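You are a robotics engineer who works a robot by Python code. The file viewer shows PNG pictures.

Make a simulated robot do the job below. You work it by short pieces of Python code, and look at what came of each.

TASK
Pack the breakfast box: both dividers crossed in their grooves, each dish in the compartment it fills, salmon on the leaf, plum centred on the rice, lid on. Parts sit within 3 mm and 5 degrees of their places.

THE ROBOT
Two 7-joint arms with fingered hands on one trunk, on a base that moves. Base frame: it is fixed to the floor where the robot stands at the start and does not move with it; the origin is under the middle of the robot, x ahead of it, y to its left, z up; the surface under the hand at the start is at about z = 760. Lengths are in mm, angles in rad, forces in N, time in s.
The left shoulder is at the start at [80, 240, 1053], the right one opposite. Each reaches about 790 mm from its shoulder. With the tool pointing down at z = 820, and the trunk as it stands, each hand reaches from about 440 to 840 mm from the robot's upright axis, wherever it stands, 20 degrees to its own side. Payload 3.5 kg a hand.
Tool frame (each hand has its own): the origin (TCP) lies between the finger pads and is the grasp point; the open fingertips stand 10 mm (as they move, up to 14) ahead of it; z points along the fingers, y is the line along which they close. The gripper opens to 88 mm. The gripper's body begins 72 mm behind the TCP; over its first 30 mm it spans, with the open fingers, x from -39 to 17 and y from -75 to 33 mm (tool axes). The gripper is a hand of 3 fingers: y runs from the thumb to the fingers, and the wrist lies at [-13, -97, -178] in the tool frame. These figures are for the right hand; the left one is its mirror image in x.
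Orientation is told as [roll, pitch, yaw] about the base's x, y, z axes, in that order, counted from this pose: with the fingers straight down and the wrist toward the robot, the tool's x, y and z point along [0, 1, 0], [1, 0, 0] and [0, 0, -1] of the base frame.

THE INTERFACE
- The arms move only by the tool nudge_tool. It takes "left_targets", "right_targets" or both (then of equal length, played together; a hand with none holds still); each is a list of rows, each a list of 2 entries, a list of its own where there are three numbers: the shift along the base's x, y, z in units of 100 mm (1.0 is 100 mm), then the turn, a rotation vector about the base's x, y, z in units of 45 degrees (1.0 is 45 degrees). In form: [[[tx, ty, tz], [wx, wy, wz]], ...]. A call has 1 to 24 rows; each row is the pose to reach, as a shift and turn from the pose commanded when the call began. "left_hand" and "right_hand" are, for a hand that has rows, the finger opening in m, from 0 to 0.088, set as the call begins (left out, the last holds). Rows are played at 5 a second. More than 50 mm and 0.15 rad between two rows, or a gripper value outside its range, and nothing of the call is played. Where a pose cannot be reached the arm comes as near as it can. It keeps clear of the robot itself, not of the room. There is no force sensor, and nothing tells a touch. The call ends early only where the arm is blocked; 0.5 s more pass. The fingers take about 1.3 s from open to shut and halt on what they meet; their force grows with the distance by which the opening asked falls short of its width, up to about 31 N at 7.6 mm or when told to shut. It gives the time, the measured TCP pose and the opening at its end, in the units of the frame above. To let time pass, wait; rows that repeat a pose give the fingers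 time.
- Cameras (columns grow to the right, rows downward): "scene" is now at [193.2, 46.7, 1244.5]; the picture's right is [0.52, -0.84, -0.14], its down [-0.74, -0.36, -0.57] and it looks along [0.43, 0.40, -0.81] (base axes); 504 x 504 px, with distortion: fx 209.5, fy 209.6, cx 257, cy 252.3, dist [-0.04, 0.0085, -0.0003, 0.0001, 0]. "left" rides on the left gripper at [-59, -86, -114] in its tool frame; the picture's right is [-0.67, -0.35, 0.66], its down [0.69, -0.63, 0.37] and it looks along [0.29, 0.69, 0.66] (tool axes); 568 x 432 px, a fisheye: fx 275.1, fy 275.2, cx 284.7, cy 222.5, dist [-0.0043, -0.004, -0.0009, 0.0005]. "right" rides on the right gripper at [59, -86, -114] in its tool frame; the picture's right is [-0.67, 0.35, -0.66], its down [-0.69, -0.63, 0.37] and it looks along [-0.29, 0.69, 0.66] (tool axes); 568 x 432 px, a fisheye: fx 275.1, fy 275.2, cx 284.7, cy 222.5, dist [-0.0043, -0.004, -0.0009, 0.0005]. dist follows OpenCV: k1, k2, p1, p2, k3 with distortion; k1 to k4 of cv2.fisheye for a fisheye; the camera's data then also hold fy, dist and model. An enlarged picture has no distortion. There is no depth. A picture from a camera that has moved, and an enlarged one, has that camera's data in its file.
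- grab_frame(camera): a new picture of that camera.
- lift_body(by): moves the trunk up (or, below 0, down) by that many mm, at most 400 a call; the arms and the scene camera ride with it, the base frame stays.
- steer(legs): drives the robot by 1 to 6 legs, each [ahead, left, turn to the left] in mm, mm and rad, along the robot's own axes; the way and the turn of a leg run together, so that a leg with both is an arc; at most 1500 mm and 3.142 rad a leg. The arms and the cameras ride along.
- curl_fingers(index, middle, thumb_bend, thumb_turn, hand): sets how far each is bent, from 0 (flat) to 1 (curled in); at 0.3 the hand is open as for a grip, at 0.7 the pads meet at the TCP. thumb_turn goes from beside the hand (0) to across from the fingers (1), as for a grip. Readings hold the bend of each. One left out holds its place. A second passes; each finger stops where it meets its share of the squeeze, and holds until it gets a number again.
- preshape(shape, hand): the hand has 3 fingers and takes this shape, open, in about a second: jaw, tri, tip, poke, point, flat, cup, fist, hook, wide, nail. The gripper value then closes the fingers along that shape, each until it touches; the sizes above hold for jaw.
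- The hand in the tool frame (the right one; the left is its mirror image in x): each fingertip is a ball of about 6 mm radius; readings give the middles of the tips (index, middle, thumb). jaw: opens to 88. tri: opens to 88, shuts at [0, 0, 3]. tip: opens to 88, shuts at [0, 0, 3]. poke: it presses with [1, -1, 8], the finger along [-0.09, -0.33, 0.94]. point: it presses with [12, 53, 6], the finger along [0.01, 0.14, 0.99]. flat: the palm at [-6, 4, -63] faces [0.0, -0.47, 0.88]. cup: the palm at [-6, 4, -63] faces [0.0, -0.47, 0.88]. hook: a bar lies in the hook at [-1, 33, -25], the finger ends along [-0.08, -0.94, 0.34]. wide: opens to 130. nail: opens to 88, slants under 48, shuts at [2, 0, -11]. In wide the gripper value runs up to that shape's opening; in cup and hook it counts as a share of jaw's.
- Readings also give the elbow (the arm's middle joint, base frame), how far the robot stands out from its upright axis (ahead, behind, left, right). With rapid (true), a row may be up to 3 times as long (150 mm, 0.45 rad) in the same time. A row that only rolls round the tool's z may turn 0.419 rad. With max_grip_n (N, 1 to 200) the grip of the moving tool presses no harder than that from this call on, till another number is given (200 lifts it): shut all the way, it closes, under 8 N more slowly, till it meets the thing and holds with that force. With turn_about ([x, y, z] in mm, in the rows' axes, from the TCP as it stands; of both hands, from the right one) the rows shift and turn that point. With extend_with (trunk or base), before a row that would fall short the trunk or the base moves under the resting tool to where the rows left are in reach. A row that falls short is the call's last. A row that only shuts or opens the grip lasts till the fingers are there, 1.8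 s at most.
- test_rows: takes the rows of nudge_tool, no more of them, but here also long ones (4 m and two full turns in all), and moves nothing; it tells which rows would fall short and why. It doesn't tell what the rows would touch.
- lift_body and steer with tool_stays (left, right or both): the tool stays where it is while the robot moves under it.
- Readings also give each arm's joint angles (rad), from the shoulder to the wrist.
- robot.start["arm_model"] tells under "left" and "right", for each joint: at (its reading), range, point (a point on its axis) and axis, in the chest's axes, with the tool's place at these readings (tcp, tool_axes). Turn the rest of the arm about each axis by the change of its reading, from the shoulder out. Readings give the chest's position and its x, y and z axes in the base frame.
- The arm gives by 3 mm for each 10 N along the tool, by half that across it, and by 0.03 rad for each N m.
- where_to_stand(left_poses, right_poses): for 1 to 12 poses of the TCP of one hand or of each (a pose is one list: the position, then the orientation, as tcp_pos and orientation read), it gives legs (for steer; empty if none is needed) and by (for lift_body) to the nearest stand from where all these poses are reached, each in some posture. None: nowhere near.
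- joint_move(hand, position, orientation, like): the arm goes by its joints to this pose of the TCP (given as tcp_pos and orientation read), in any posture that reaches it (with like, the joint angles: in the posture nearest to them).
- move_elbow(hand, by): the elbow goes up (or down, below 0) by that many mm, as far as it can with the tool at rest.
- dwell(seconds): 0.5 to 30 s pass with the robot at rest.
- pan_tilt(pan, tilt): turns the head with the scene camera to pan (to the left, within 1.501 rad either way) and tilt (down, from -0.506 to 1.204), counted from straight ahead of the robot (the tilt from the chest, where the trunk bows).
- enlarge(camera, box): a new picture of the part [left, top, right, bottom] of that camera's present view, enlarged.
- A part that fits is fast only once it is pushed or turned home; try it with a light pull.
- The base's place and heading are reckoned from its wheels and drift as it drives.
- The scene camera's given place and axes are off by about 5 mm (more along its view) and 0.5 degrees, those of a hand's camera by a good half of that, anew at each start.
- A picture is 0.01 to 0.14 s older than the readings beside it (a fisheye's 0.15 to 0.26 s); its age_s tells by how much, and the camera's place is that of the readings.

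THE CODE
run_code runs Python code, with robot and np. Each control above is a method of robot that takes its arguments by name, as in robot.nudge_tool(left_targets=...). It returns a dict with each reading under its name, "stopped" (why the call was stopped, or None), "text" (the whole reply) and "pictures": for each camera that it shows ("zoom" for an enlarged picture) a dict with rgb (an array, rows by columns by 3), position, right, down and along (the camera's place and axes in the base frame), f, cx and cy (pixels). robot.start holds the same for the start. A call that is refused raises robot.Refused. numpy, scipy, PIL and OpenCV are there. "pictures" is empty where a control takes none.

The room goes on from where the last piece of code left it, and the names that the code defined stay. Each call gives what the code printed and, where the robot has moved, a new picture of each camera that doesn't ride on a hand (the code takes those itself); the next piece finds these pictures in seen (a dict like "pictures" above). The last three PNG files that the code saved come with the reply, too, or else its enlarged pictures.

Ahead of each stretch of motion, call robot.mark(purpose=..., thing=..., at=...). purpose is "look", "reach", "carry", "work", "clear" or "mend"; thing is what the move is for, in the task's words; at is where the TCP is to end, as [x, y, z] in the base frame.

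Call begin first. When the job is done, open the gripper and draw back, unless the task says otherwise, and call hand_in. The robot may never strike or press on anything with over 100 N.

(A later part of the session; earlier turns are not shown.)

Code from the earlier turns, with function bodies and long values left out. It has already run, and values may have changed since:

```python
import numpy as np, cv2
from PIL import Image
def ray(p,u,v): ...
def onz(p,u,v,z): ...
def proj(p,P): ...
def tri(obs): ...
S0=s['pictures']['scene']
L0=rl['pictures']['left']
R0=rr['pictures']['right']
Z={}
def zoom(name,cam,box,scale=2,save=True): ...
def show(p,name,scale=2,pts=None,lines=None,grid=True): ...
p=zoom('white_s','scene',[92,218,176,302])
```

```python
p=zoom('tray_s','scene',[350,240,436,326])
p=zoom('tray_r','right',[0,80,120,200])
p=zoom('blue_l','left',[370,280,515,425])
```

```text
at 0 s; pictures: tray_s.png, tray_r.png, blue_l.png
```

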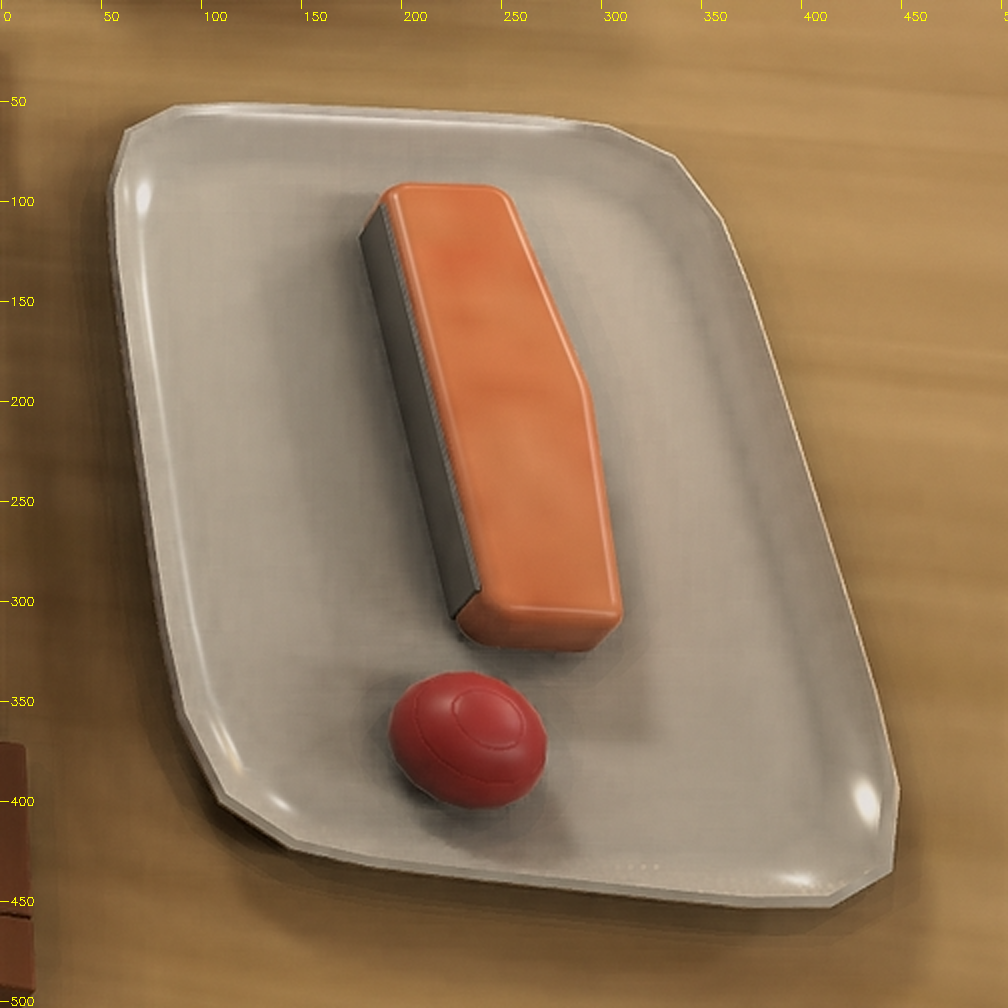

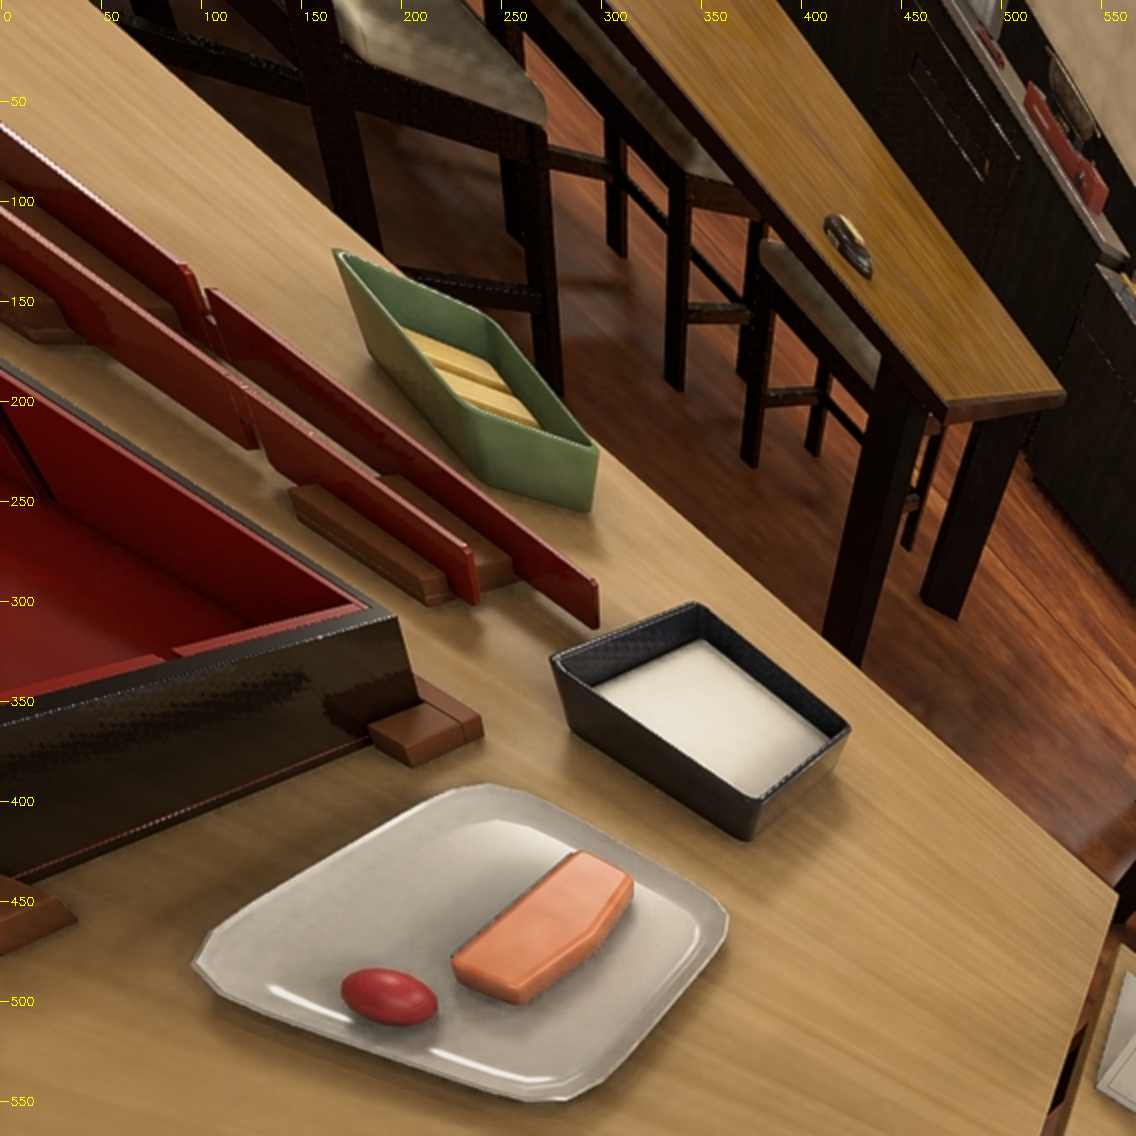

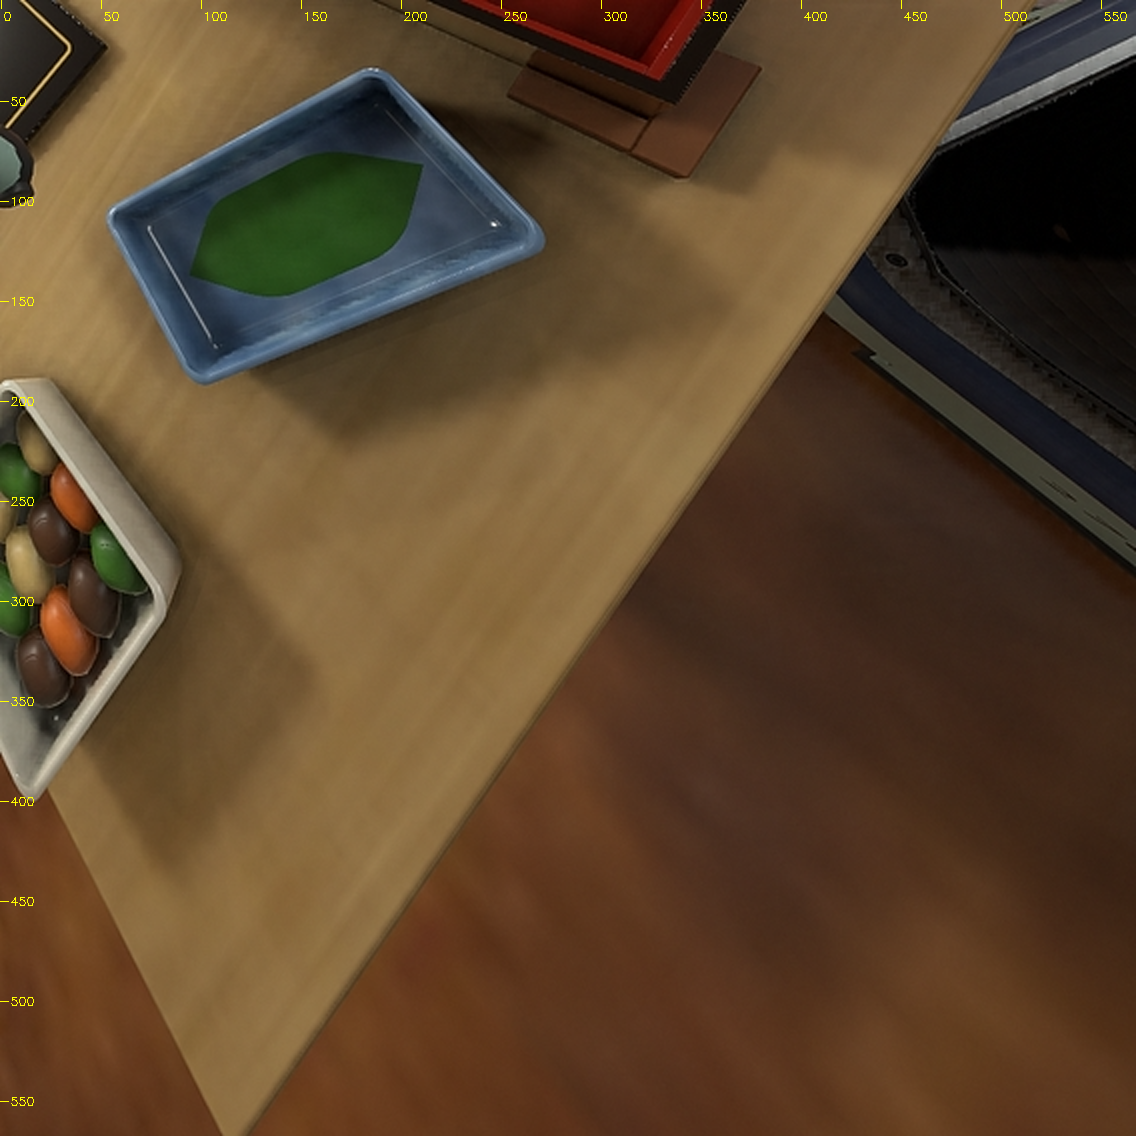

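```python
def O(n,X,Y,sc=2): return (Z[n],(X+.5)/sc-.5,(Y+.5)/sc-.5)
PT={
'boxBR':[('box_s',901,204),('div_s',992,698),('div_l',1016,182),('rice_r',472,730)],
'boxBL':[('box_s',216,162),('box_l',456,850)],
'boxFL':[('blue_s',834,773),('blue_l',677,103)],
'inBR':[('div_s',956,724),('div_l',1037,207),('rice_r',421,715)],
'grB_r':[('div_s',545,697),('div_l',822,560)],
'grB_l':[('div_s',520,695),('div_l',806,581)],
'grB_bot':[('div_s',528,817),('div_l',848,679)],
'longL':[('div_s',68,331),('div_l',78,975)],
'longR':[('div_s',939,356),('div_l',485,311),('rice_r',707,689)],
'longNl':[('div_s',378,342),('div_l',229,731),('rice_r',218,313)],
'longNr':[('div_s',403,343),('div_l',243,711),('rice_r',253,343)],
'longLb':[('div_s',77,416),('div_l',128,1019)],
'longRb':[('div_s',922,445),('div_l',520,372),('rice_r',709,746)],
'shortL':[('div_s',130,446),('div_l',238,941)],
'shortR':[('div_s',827,472),('div_l',577,385),('rice_r',555,650)],
'shortRb':[('div_s',814,560),('div_l',614,450),('rice_r',566,717)],
'blockbot':[('div_s',770,615),('div_l',655,493),('rice_r',508,720)],
'blockbot2':[('div_s',596,606),('div_l',571,629)],
'cornerbot':[('blue_s',824,945),('blue_l',681,178)],
'lidR':[('lid_s',949,293),('box_l',322,860)],
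'lidF':[('lid_s',707,718),('blue_s',761,135),('blue_l',106,47)],
'leafA':[('blue_s',353,416),('blue_l',190,274)],
'plum':[('tray_s',468,740),('tray_r',389,996),('box_l',1031,467)],
'riceBL':[('rice_s',212,238),('rice_r',826,717),('div_l',404,226)],
'riceFR':[('rice_s',750,652),('rice_r',900,951)],
'riceFL':[('rice_s',233,624),('rice_r',659,783),('div_l',850,163)],
'riceBR':[('rice_s',660,243),('rice_r',1008,866)],
}
X={}
for k,v in PT.items():
    X[k],res=tri([O(*o) for o in v]); print(k,X[k],np.array(res))
```

```text
boxBR [581.41  88.85 819.39] [3.84 3.75 4.73 4.69]
boxBL [495.98 347.53 810.33] [1.94 1.94]
boxFL [292.38 275.44 809.14] [2.2 2.2]
inBR [570.69  95.51 819.67] [5.65 3.52 3.44]
grB_r [545.38 184.65 808.85] [0.6 0.6]
grB_l [543.62 190.66 808.93] [0.87 0.87]
grB_bot [545.27 186.6  759.03] [1.7 1.7]
longL [638.35 389.55 791.47] [1.6 1.6]
longR [717.48 145.9  800.12] [5.38 3.5  4.35]
longNl [661.46 296.4  802.12] [5.98 3.15 4.37]
longNr [664.77 289.07 800.82] [5.22 2.77 3.91]
longLb [637.37 390.42 757.02] [2.23 2.23]
longRb [715.57 144.41 770.4 ] [6.36 3.31 4.9 ]
shortL [602.17 345.22 789.22] [1.5 1.5]
shortR [660.93 157.72 800.19] [5.66 3.31 3.87]
shortRb [658.79 156.07 770.08] [6.46 3.4  4.6 ]
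blockbot [638.69 160.4  763.73] [5.93 3.28 3.64]
blockbot2 [633.13 204.81 749.65] [1.29 1.29]
cornerbot [272.7  284.34 749.48] [2.08 2.08]
lidR [651.3  480.03 754.92] [1.29 1.29]
lidF [439.68 433.26 756.84] [0.47 1.29 1.72]
leafA [321.64 469.87 759.64] [2.52 2.52]
plum [455.3  -53.81 779.01] [6.07 3.49 4.42]
riceBL [772.31 131.46 805.51] [5.36 3.28 3.16]
riceFR [666.59 -19.53 815.1 ] [2.3 2.3]
riceFL [640.05  83.81 806.06] [4.36 3.74 2.5 ]
riceBR [796.5   26.83 814.04] [0.73 0.73]
at 0 s; pictures: none, as the robot has not moved
```

```python
p=zoom('bL_s','scene',[208,216,292,300])
p=zoom('bR_s','scene',[280,236,364,320])
p=zoom('bL_l','left',[390,195,480,285])
```

```text
at 0 s; pictures: bL_s.png, bR_s.png, bL_l.png
```

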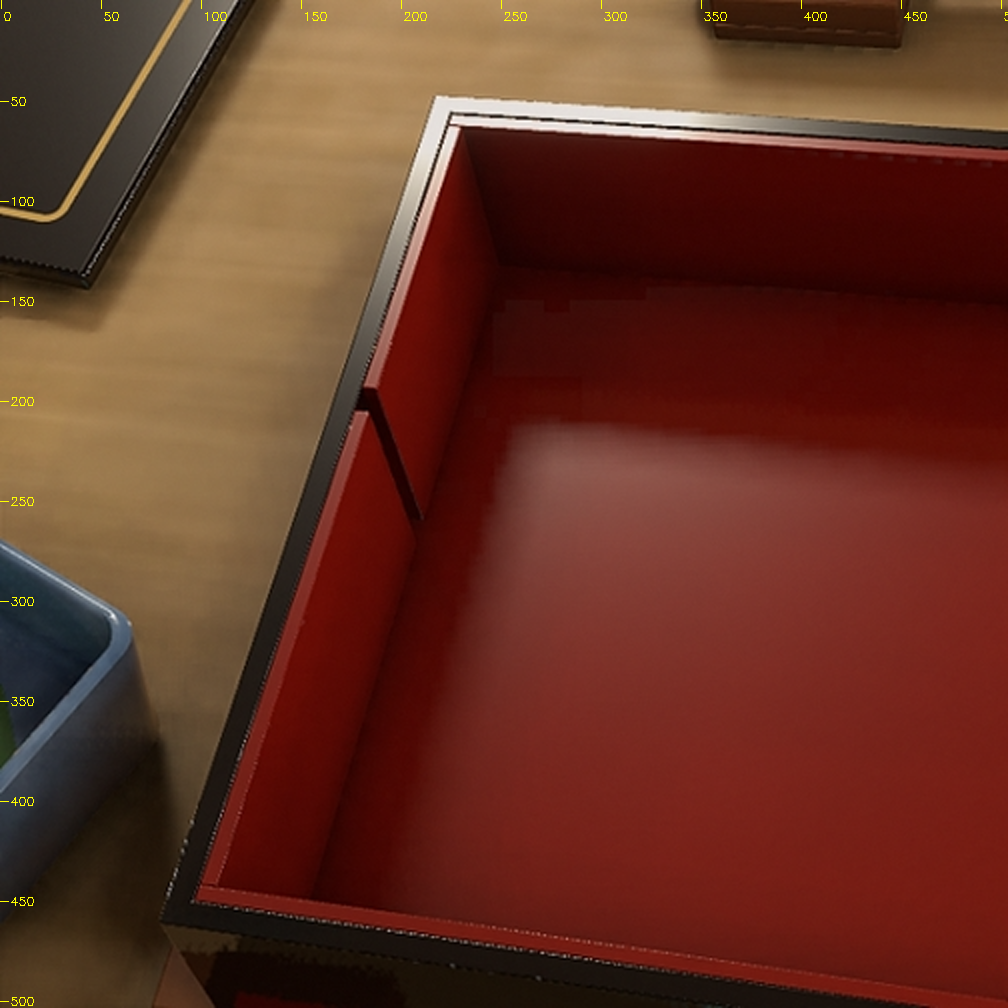

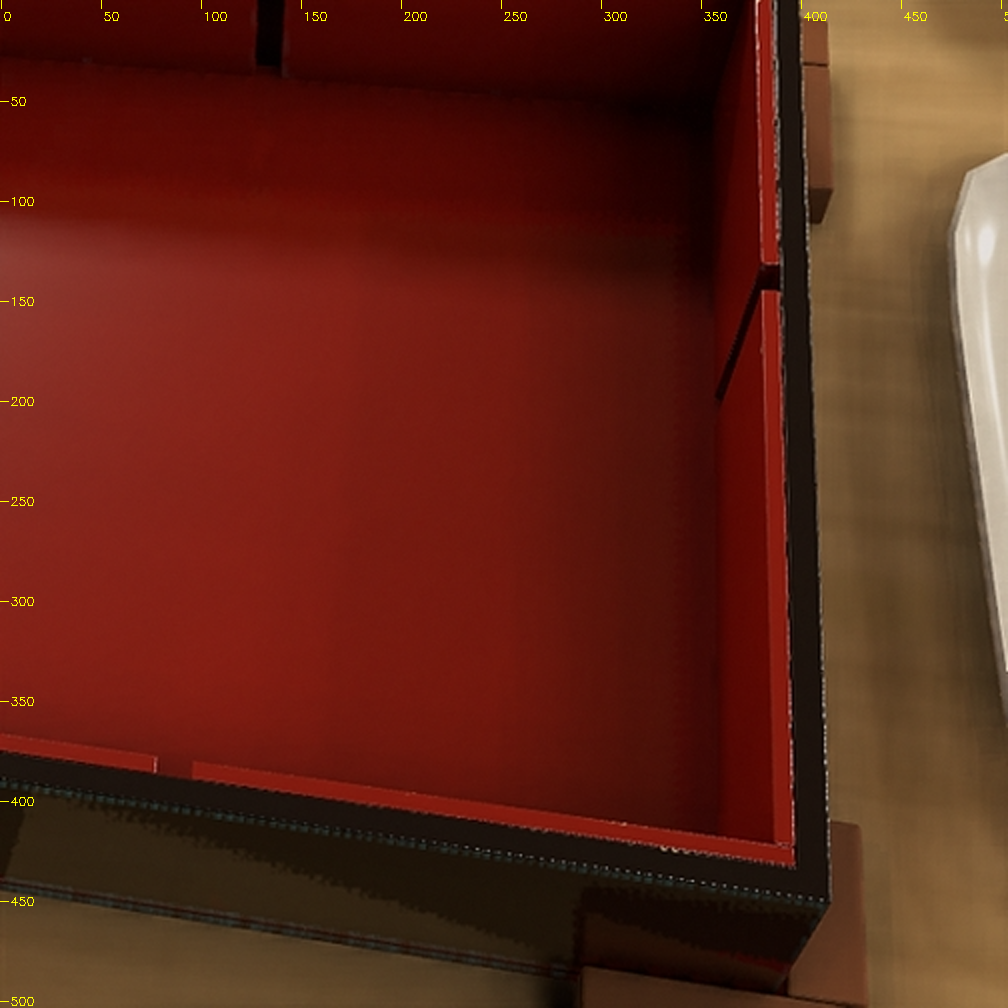

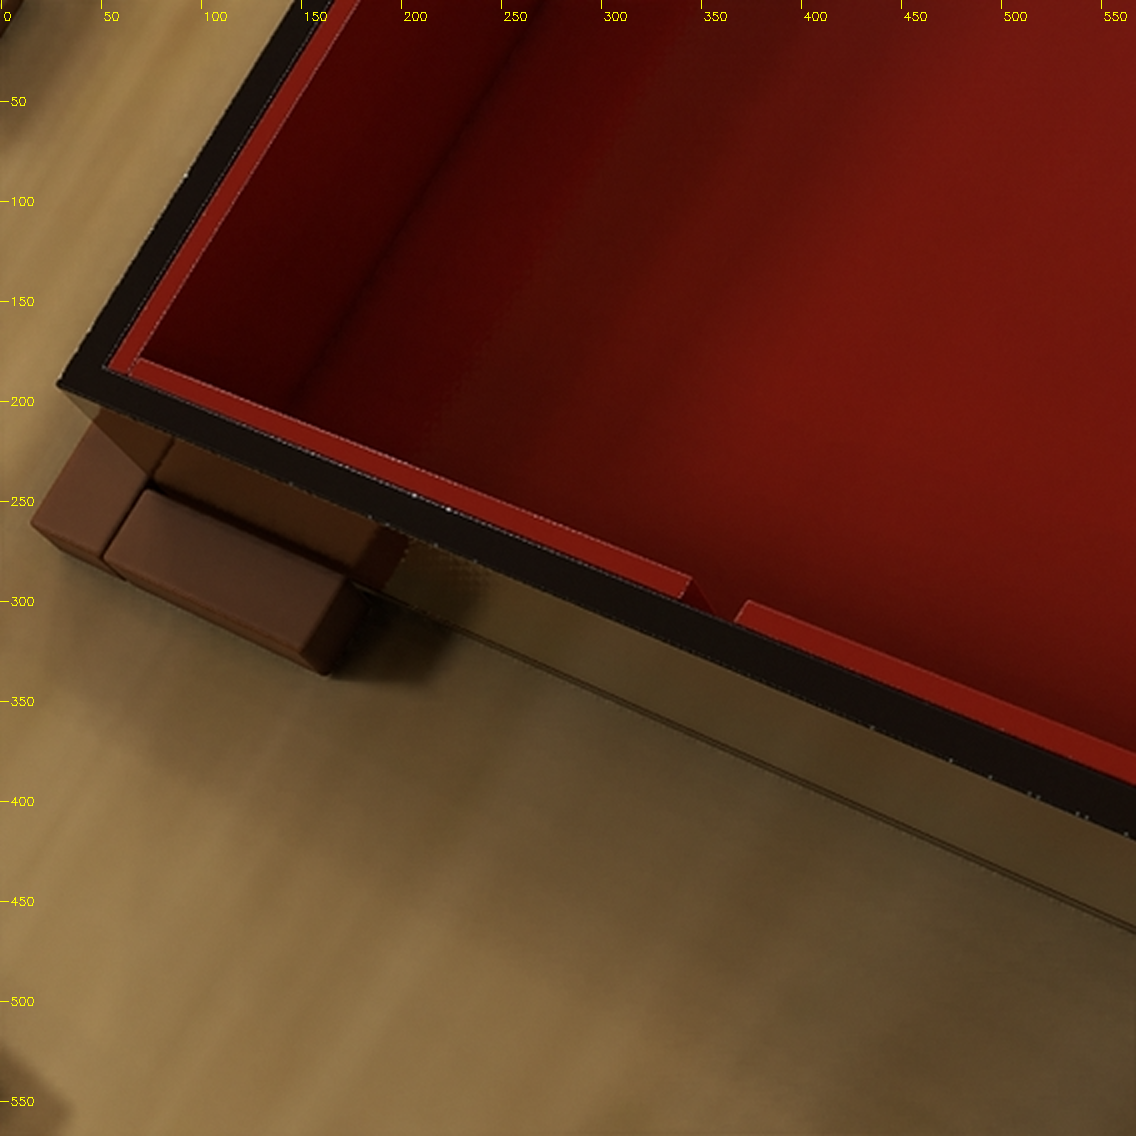

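```python
p=zoom('bFL_l','left',[490,245,555,315])
p=zoom('bR_l','left',[455,70,525,125])
p=zoom('bR_r','right',[20,50,80,110])
```

```text
at 0 s; pictures: bFL_l.png, bR_l.png, bR_r.png
```

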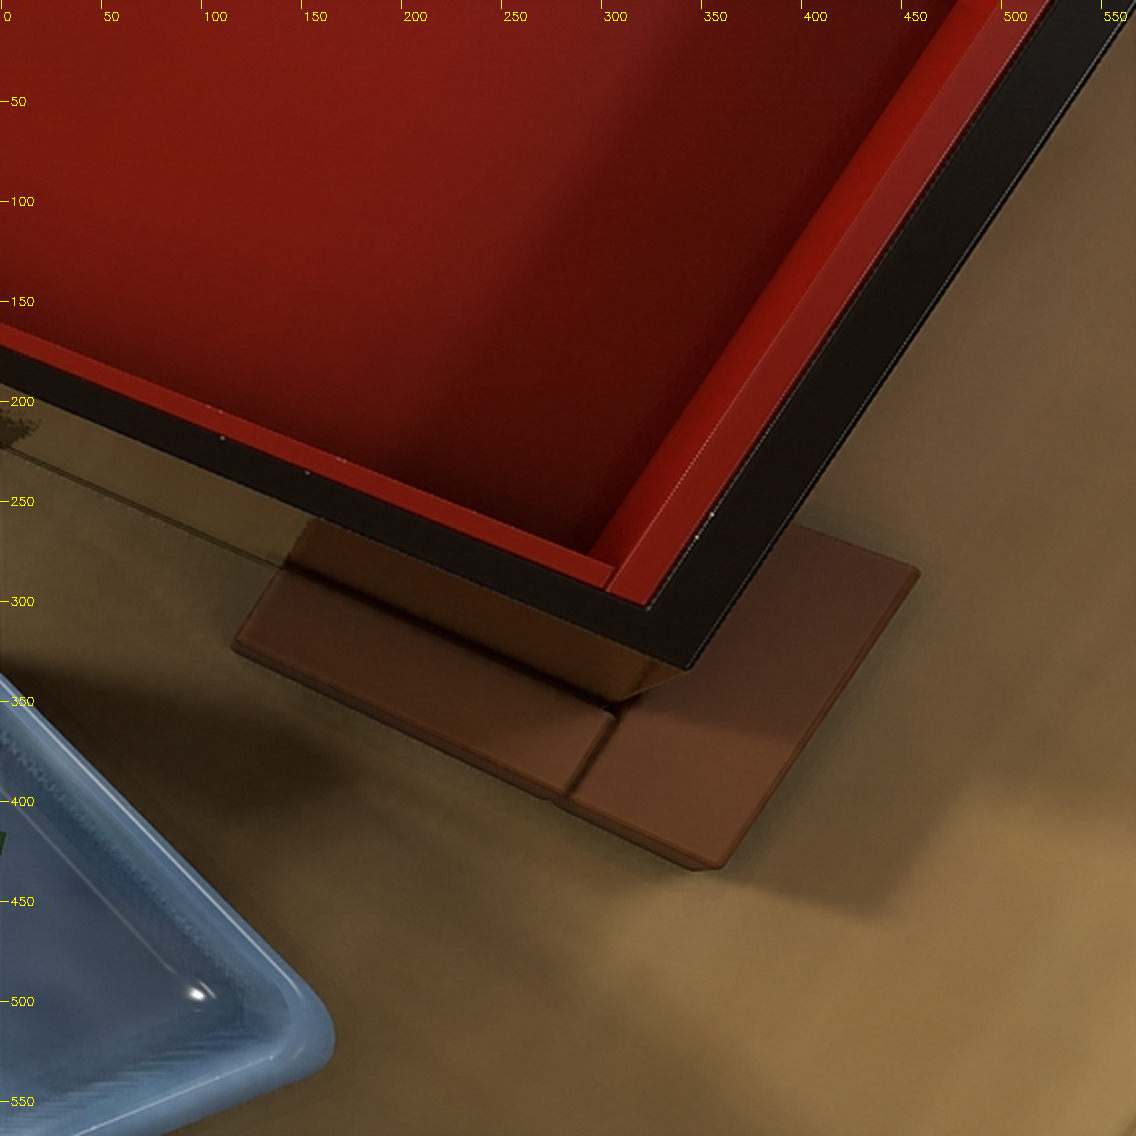

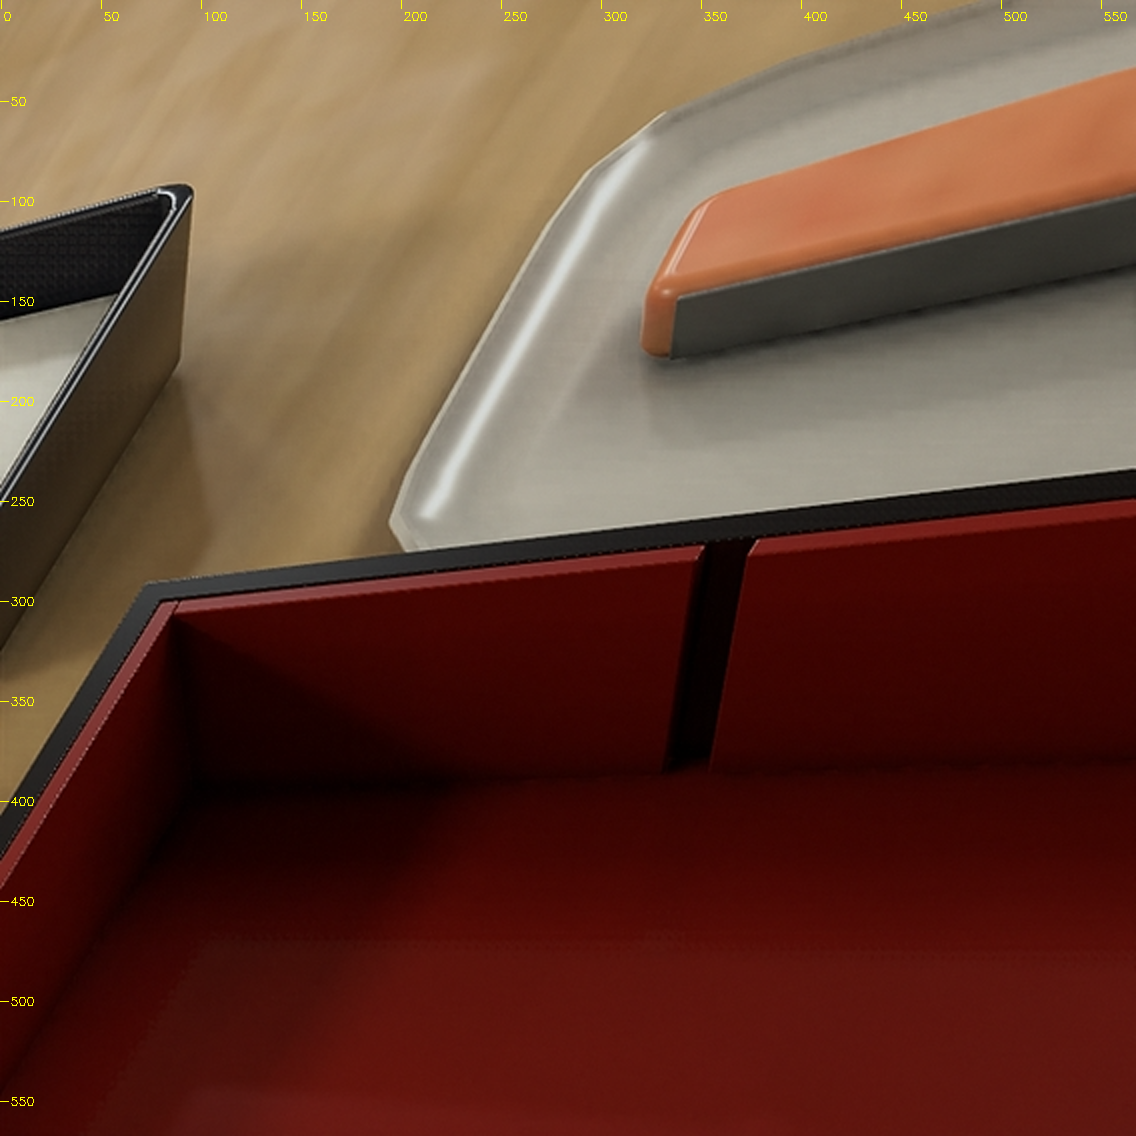

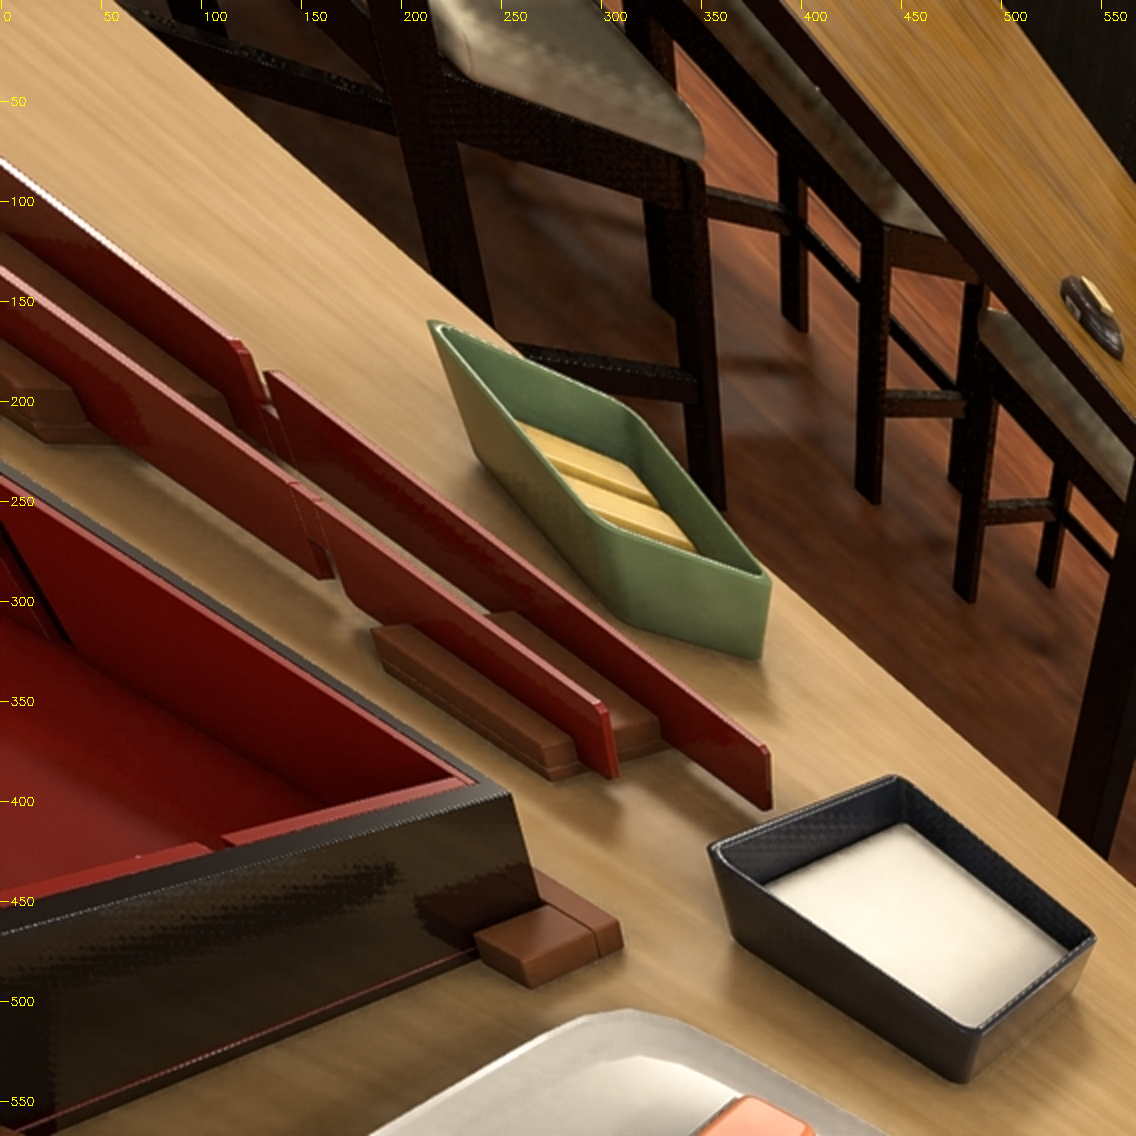

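```python
from scipy.optimize import least_squares
from scipy.spatial.transform import Rotation as Rot
CAM={}; SHOT={}
for n in Z:
    c={'s':'scene','l':'left','r':'right'}[n[-1]]; CAM[n]=c; SHOT[n]=c+'0'
for n,p,c in (('S0',S0,'scene'),('L0',L0,'left'),('R0',R0,'right')):
    Z[n]=p; CAM[n]=c; SHOT[n]=c+'0'
PAR={}; PRI={}
def par(name,val,sig=None):
    PAR[name]=np.atleast_1d(np.array(val,float))
    if sig is not None: PRI[name]=(PAR[name].copy(),np.atleast_1d(np.array(sig,float)))
par('m_scene',np.zeros(6),[3.5,3.5,6,.007,.007,.007])
par('m_left',np.zeros(6),[2,2,3.5,.004,.004,.004])
par('m_right',np.zeros(6),[2,2,3.5,.004,.004,.004])
def cor(n,P=None):
    P=P or PAR
    p=Z[n]; m=P['m_'+CAM[n]].copy()
    k='sh_'+SHOT[n]
    if k in P: m=m+P[k]
    R=np.stack([p['right'],p['down'],p['along']],1).astype(float)
    R2=R@Rot.from_rotvec(m[3:]).as_matrix()
    q=dict(p); q['position']=np.array(p['position'])+R@m[:3]; q['right'],q['down'],q['along']=R2.T
    return q
def pj(q,X):
    if q.get('dist') is not None and np.any(q['dist']): return proj(q,X)
    X=np.atleast_2d(X)-q['position']; z=X@q['along']
    return np.stack([q['cx']+q['f']*(X@q['right'])/z,q['cy']+q.get('fy',q['f'])*(X@q['down'])/z],1)
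def fr(c,a,l,z):
    cs,sn=np.cos(c[2]),np.sin(c[2]); return np.array([c[0]+cs*a-sn*l,c[1]+sn*a+cs*l,z])
OBS=[]  # (picture, fn(P)->X or (X1,X2), u,v, sigma px, label)
def ob(n,X,Y,fn,lab='',sig=1.0,sc=2): OBS.append((n,fn,(X+.5)/sc-.5,(Y+.5)/sc-.5,sig,lab))
def solve(free=None,obs=None,verbose=True,thr=2.0):
    obs=OBS if obs is None else obs
    names=[k for k in PAR if free is None or k in free]
    idx=np.cumsum([0]+[len(PAR[k]) for k in names])
    def unpack(x):
        P=dict(PAR)
        for i,k in enumerate(names): P[k]=x[idx[i]:idx[i+1]]
        return P
    def resid(P,det=False):
        C={}; out=[]; D=[]
        for n,fn,u,v,sg,lab in obs:
            if n not in C: C[n]=cor(n,P)
            X=fn(P)
            if isinstance(X,tuple):
                q=pj(C[n],np.array(X)); d=q[1]-q[0]; d/=np.linalg.norm(d)
                r=[(d[0]*(v-q[0,1])-d[1]*(u-q[0,0]))]
            else:
                q=pj(C[n],X)[0]; r=[q[0]-u,q[1]-v]
            out+= [x/sg for x in r]; D.append((n,lab,np.array(r)))
        for k in names:
            if k in PRI: out+=list((P[k]-PRI[k][0])/PRI[k][1])
        return D if det else np.array(out)
    x0=np.concatenate([PAR[k] for k in names])
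    r=least_squares(lambda x:resid(unpack(x)),x0,x_scale='jac',loss='soft_l1',f_scale=2.0)
    P=unpack(r.x)
    for k in names: PAR[k]=P[k].copy()
    cov=np.linalg.pinv(r.jac.T@r.jac,rcond=1e-15); sd=np.sqrt(np.diag(cov))
    SD={k:sd[idx[i]:idx[i+1]] for i,k in enumerate(names)}
    if verbose:
        print('cost',r.cost,'n',len(r.fun))
        for k in names:
            if not k.startswith('sh_') and not k.startswith('pt_'): print(k,np.round(PAR[k],4).tolist(),'+-',np.round(SD[k],4).tolist())
        for n,lab,rr in resid(PAR,True):
            if np.linalg.norm(rr)>thr: print('  res',n,lab,rr)
    return SD
par('box',[437,182,.32]); par('bo',[108,136]); par('bi',[98,126]); par('bz',[810,760]); par('gr',[15,-30,7.])
par('zt',[756],[8])
def bo(sa,sl): return lambda P:fr(P['box'],sa*P['bo'][0],sl*P['bo'][1],P['bz'][0])
def bi(sa,sl,k=0): return lambda P:fr(P['box'],sa*P['bi'][0],sl*P['bi'][1],P['bz'][k])
def gL(sl,sa,k=0): return lambda P:fr(P['box'],P['gr'][0]+sa*P['gr'][2]/2,sl*P['bi'][1],P['bz'][k])
def gS(sa,sl,k=0): return lambda P:fr(P['box'],sa*P['bi'][0],P['gr'][1]+sl*P['gr'][2]/2,P['bz'][k])
def obs(fn,lab,*L,sig=1.0):
    for n,x,y in L: ob(n,x,y,fn,lab,sig)
obs(bo(1,-1),'oBR',('div_s',992,698),('div_l',1016,182),('bR_l',146,583),('bR_r',512,793),('rice_r',472,730),('rice_s',141,748))
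obs(bo(1,1),'oBL',('bL_s',435,96),('bL_l',57,383))
obs(bo(-1,1),'oFL',('bL_s',160,918),('blue_s',834,773),('bFL_l',690,670))
obs(bo(-1,-1),'oFR',('bR_s',829,902),('box_s',919,745))
obs(bi(1,-1),'iBR',('div_s',956,724),('bR_l',173,614),('bR_r',455,777))
obs(bi(1,1),'iBL',('bL_s',461,128),('bL_l',141,357))
obs(bi(-1,1),'iFL',('bL_s',218,886),('bFL_l',616,567))
obs(bi(-1,-1),'iFR',('bR_s',775,843))
obs(gL(1,1),'gLb',('bL_s',377,388),('bL_l',693,576)); obs(gL(1,-1),'gLf',('bL_s',368,411),('bL_l',748,600))
obs(gL(-1,1),'gRb',('bR_s',762,263),('bR_l',696,559),('bR_r',199,843)); obs(gL(-1,-1),'gRf',('bR_s',762,290),('bR_l',748,554))
OBS.pop(-3)
obs(gL(-1,1),'gRb',('bR_r',222,836)); obs(gL(-1,-1),'gRf',('bR_r',199,843))
obs(gL(-1,1,1),'gRb_bot',('bR_l',666,771),sig=2); obs(gL(-1,-1,1),'gRf_bot',('bR_l',709,770),sig=2)
obs(gS(1,1),'gBl',('div_s',520,696),('div_l',806,581)); obs(gS(1,-1),'gBr',('div_s',545,698),('div_l',822,560))
obs(gS(1,-1,1),'gBr_bot',('div_s',540,822),('div_l',857,678),sig=2)
obs(bi(1,1,1),'iBLbot',('bL_s',498,265),sig=2)
obs(gS(-1,1),'gFl',('bR_s',157,757)); obs(gS(-1,-1),'gFr',('bR_s',193,762))
def free_pt(name,*L,sig=1.0,table=False):
    X0,_=tri([(cor(n),(x+.5)/2-.5,(y+.5)/2-.5) for n,x,y in L])
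    if table:
        par('pt_'+name,X0[:2]); obs(lambda P:np.array([*P['pt_'+name],P['zt'][0]]),name,*L,sig=sig)
    else:
        par('pt_'+name,X0); obs(lambda P:P['pt_'+name],name,*L,sig=sig)
for k in ['longL','longR','longNl','longNr','longLb','longRb','shortL','shortR','shortRb','lidF','leafA','plum']:
    free_pt(k,*PT[k],sig=1.5)
free_pt('blockbot',*PT['blockbot'],sig=1.5,table=True)
free_pt('blockbot2',*PT['blockbot2'],sig=1.5,table=True)
free_pt('cornerbot',('blue_s',824,945),('bFL_l',695,870),sig=1.5,table=True)
free_pt('skinA',('tray_s',383,204),('bR_l',678,297))
free_pt('skinB',('tray_s',360,238),('bR_l',672,358))
SD=solve()
for k in PAR:
    if k.startswith('pt_'): print(k,PAR[k])
```

```text
cost 17.922392149661643 n 189
m_scene [1.1551, 1.4709, 3.4493, 0.0097, -0.0052, 0.0032] +- [1.8913, 1.7253, 2.7684, 0.0022, 0.0023, 0.0025]
m_left [-0.265, 0.7063, -4.2163, 0.0018, -0.0001, -0.0014] +- [1.7416, 1.7624, 2.8561, 0.0024, 0.0024, 0.0023]
m_right [0.1675, -0.6237, 3.5032, -0.0074, 0.0011, -0.0022] +- [1.8382, 1.7633, 2.9572, 0.0032, 0.0036, 0.0029]
box [437.5492, 182.1473, 0.3396] +- [2.4674, 1.7707, 0.003]
bo [106.5954, 136.4836] +- [0.6565, 0.8195]
bi [97.672, 127.972] +- [0.6034, 0.7693]
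bz [817.5574, 766.7716] +- [3.1136, 3.4032]
gr [18.0076, -27.8351, 6.2834] +- [0.1746, 0.2589, 0.1717]
zt [760.2928] +- [3.4567]
  res bL_s oFL [0.53 2.2 ]
pt_longL [633.11 387.78 799.9 ]
pt_longR [720.98 144.75 797.27]
pt_longNl [666.43 296.95 797.97]
pt_longNr [669.94 289.54 796.57]
pt_longLb [631.47 388.47 766.75]
pt_longRb [718.83 143.37 767.11]
pt_shortL [597.05 343.92 797.78]
pt_shortR [664.16 156.64 797.39]
pt_shortRb [661.84 155.09 766.83]
pt_lidF [436.87 429.37 768.79]
pt_leafA [320.17 465.03 772.47]
pt_plum [455.89 -54.69 778.25]
pt_blockbot [642.   159.56]
pt_blockbot2 [625.85 205.73]
pt_cornerbot [272.63 284.38]
pt_skinA [568.73 -12.03 783.44]
pt_skinB [568.22 -11.65 770.12]
at 0 s; pictures: none, as the robot has not moved
```

```python
def zm(name,cam,box,shot=None,save=True):
    p=zoom(name,cam,box,save=save); CAM[name]=cam; SHOT[name]=shot or CUR[cam]; return p
CUR={'scene':'scene0','left':'left0','right':'right0'}
zm('green_l','left',[305,95,368,158])
zm('rice_l','left',[378,35,462,95])
zm('white_l','left',[315,405,385,432])
```

```text
at 0 s; pictures: green_l.png, rice_l.png, white_l.png
```

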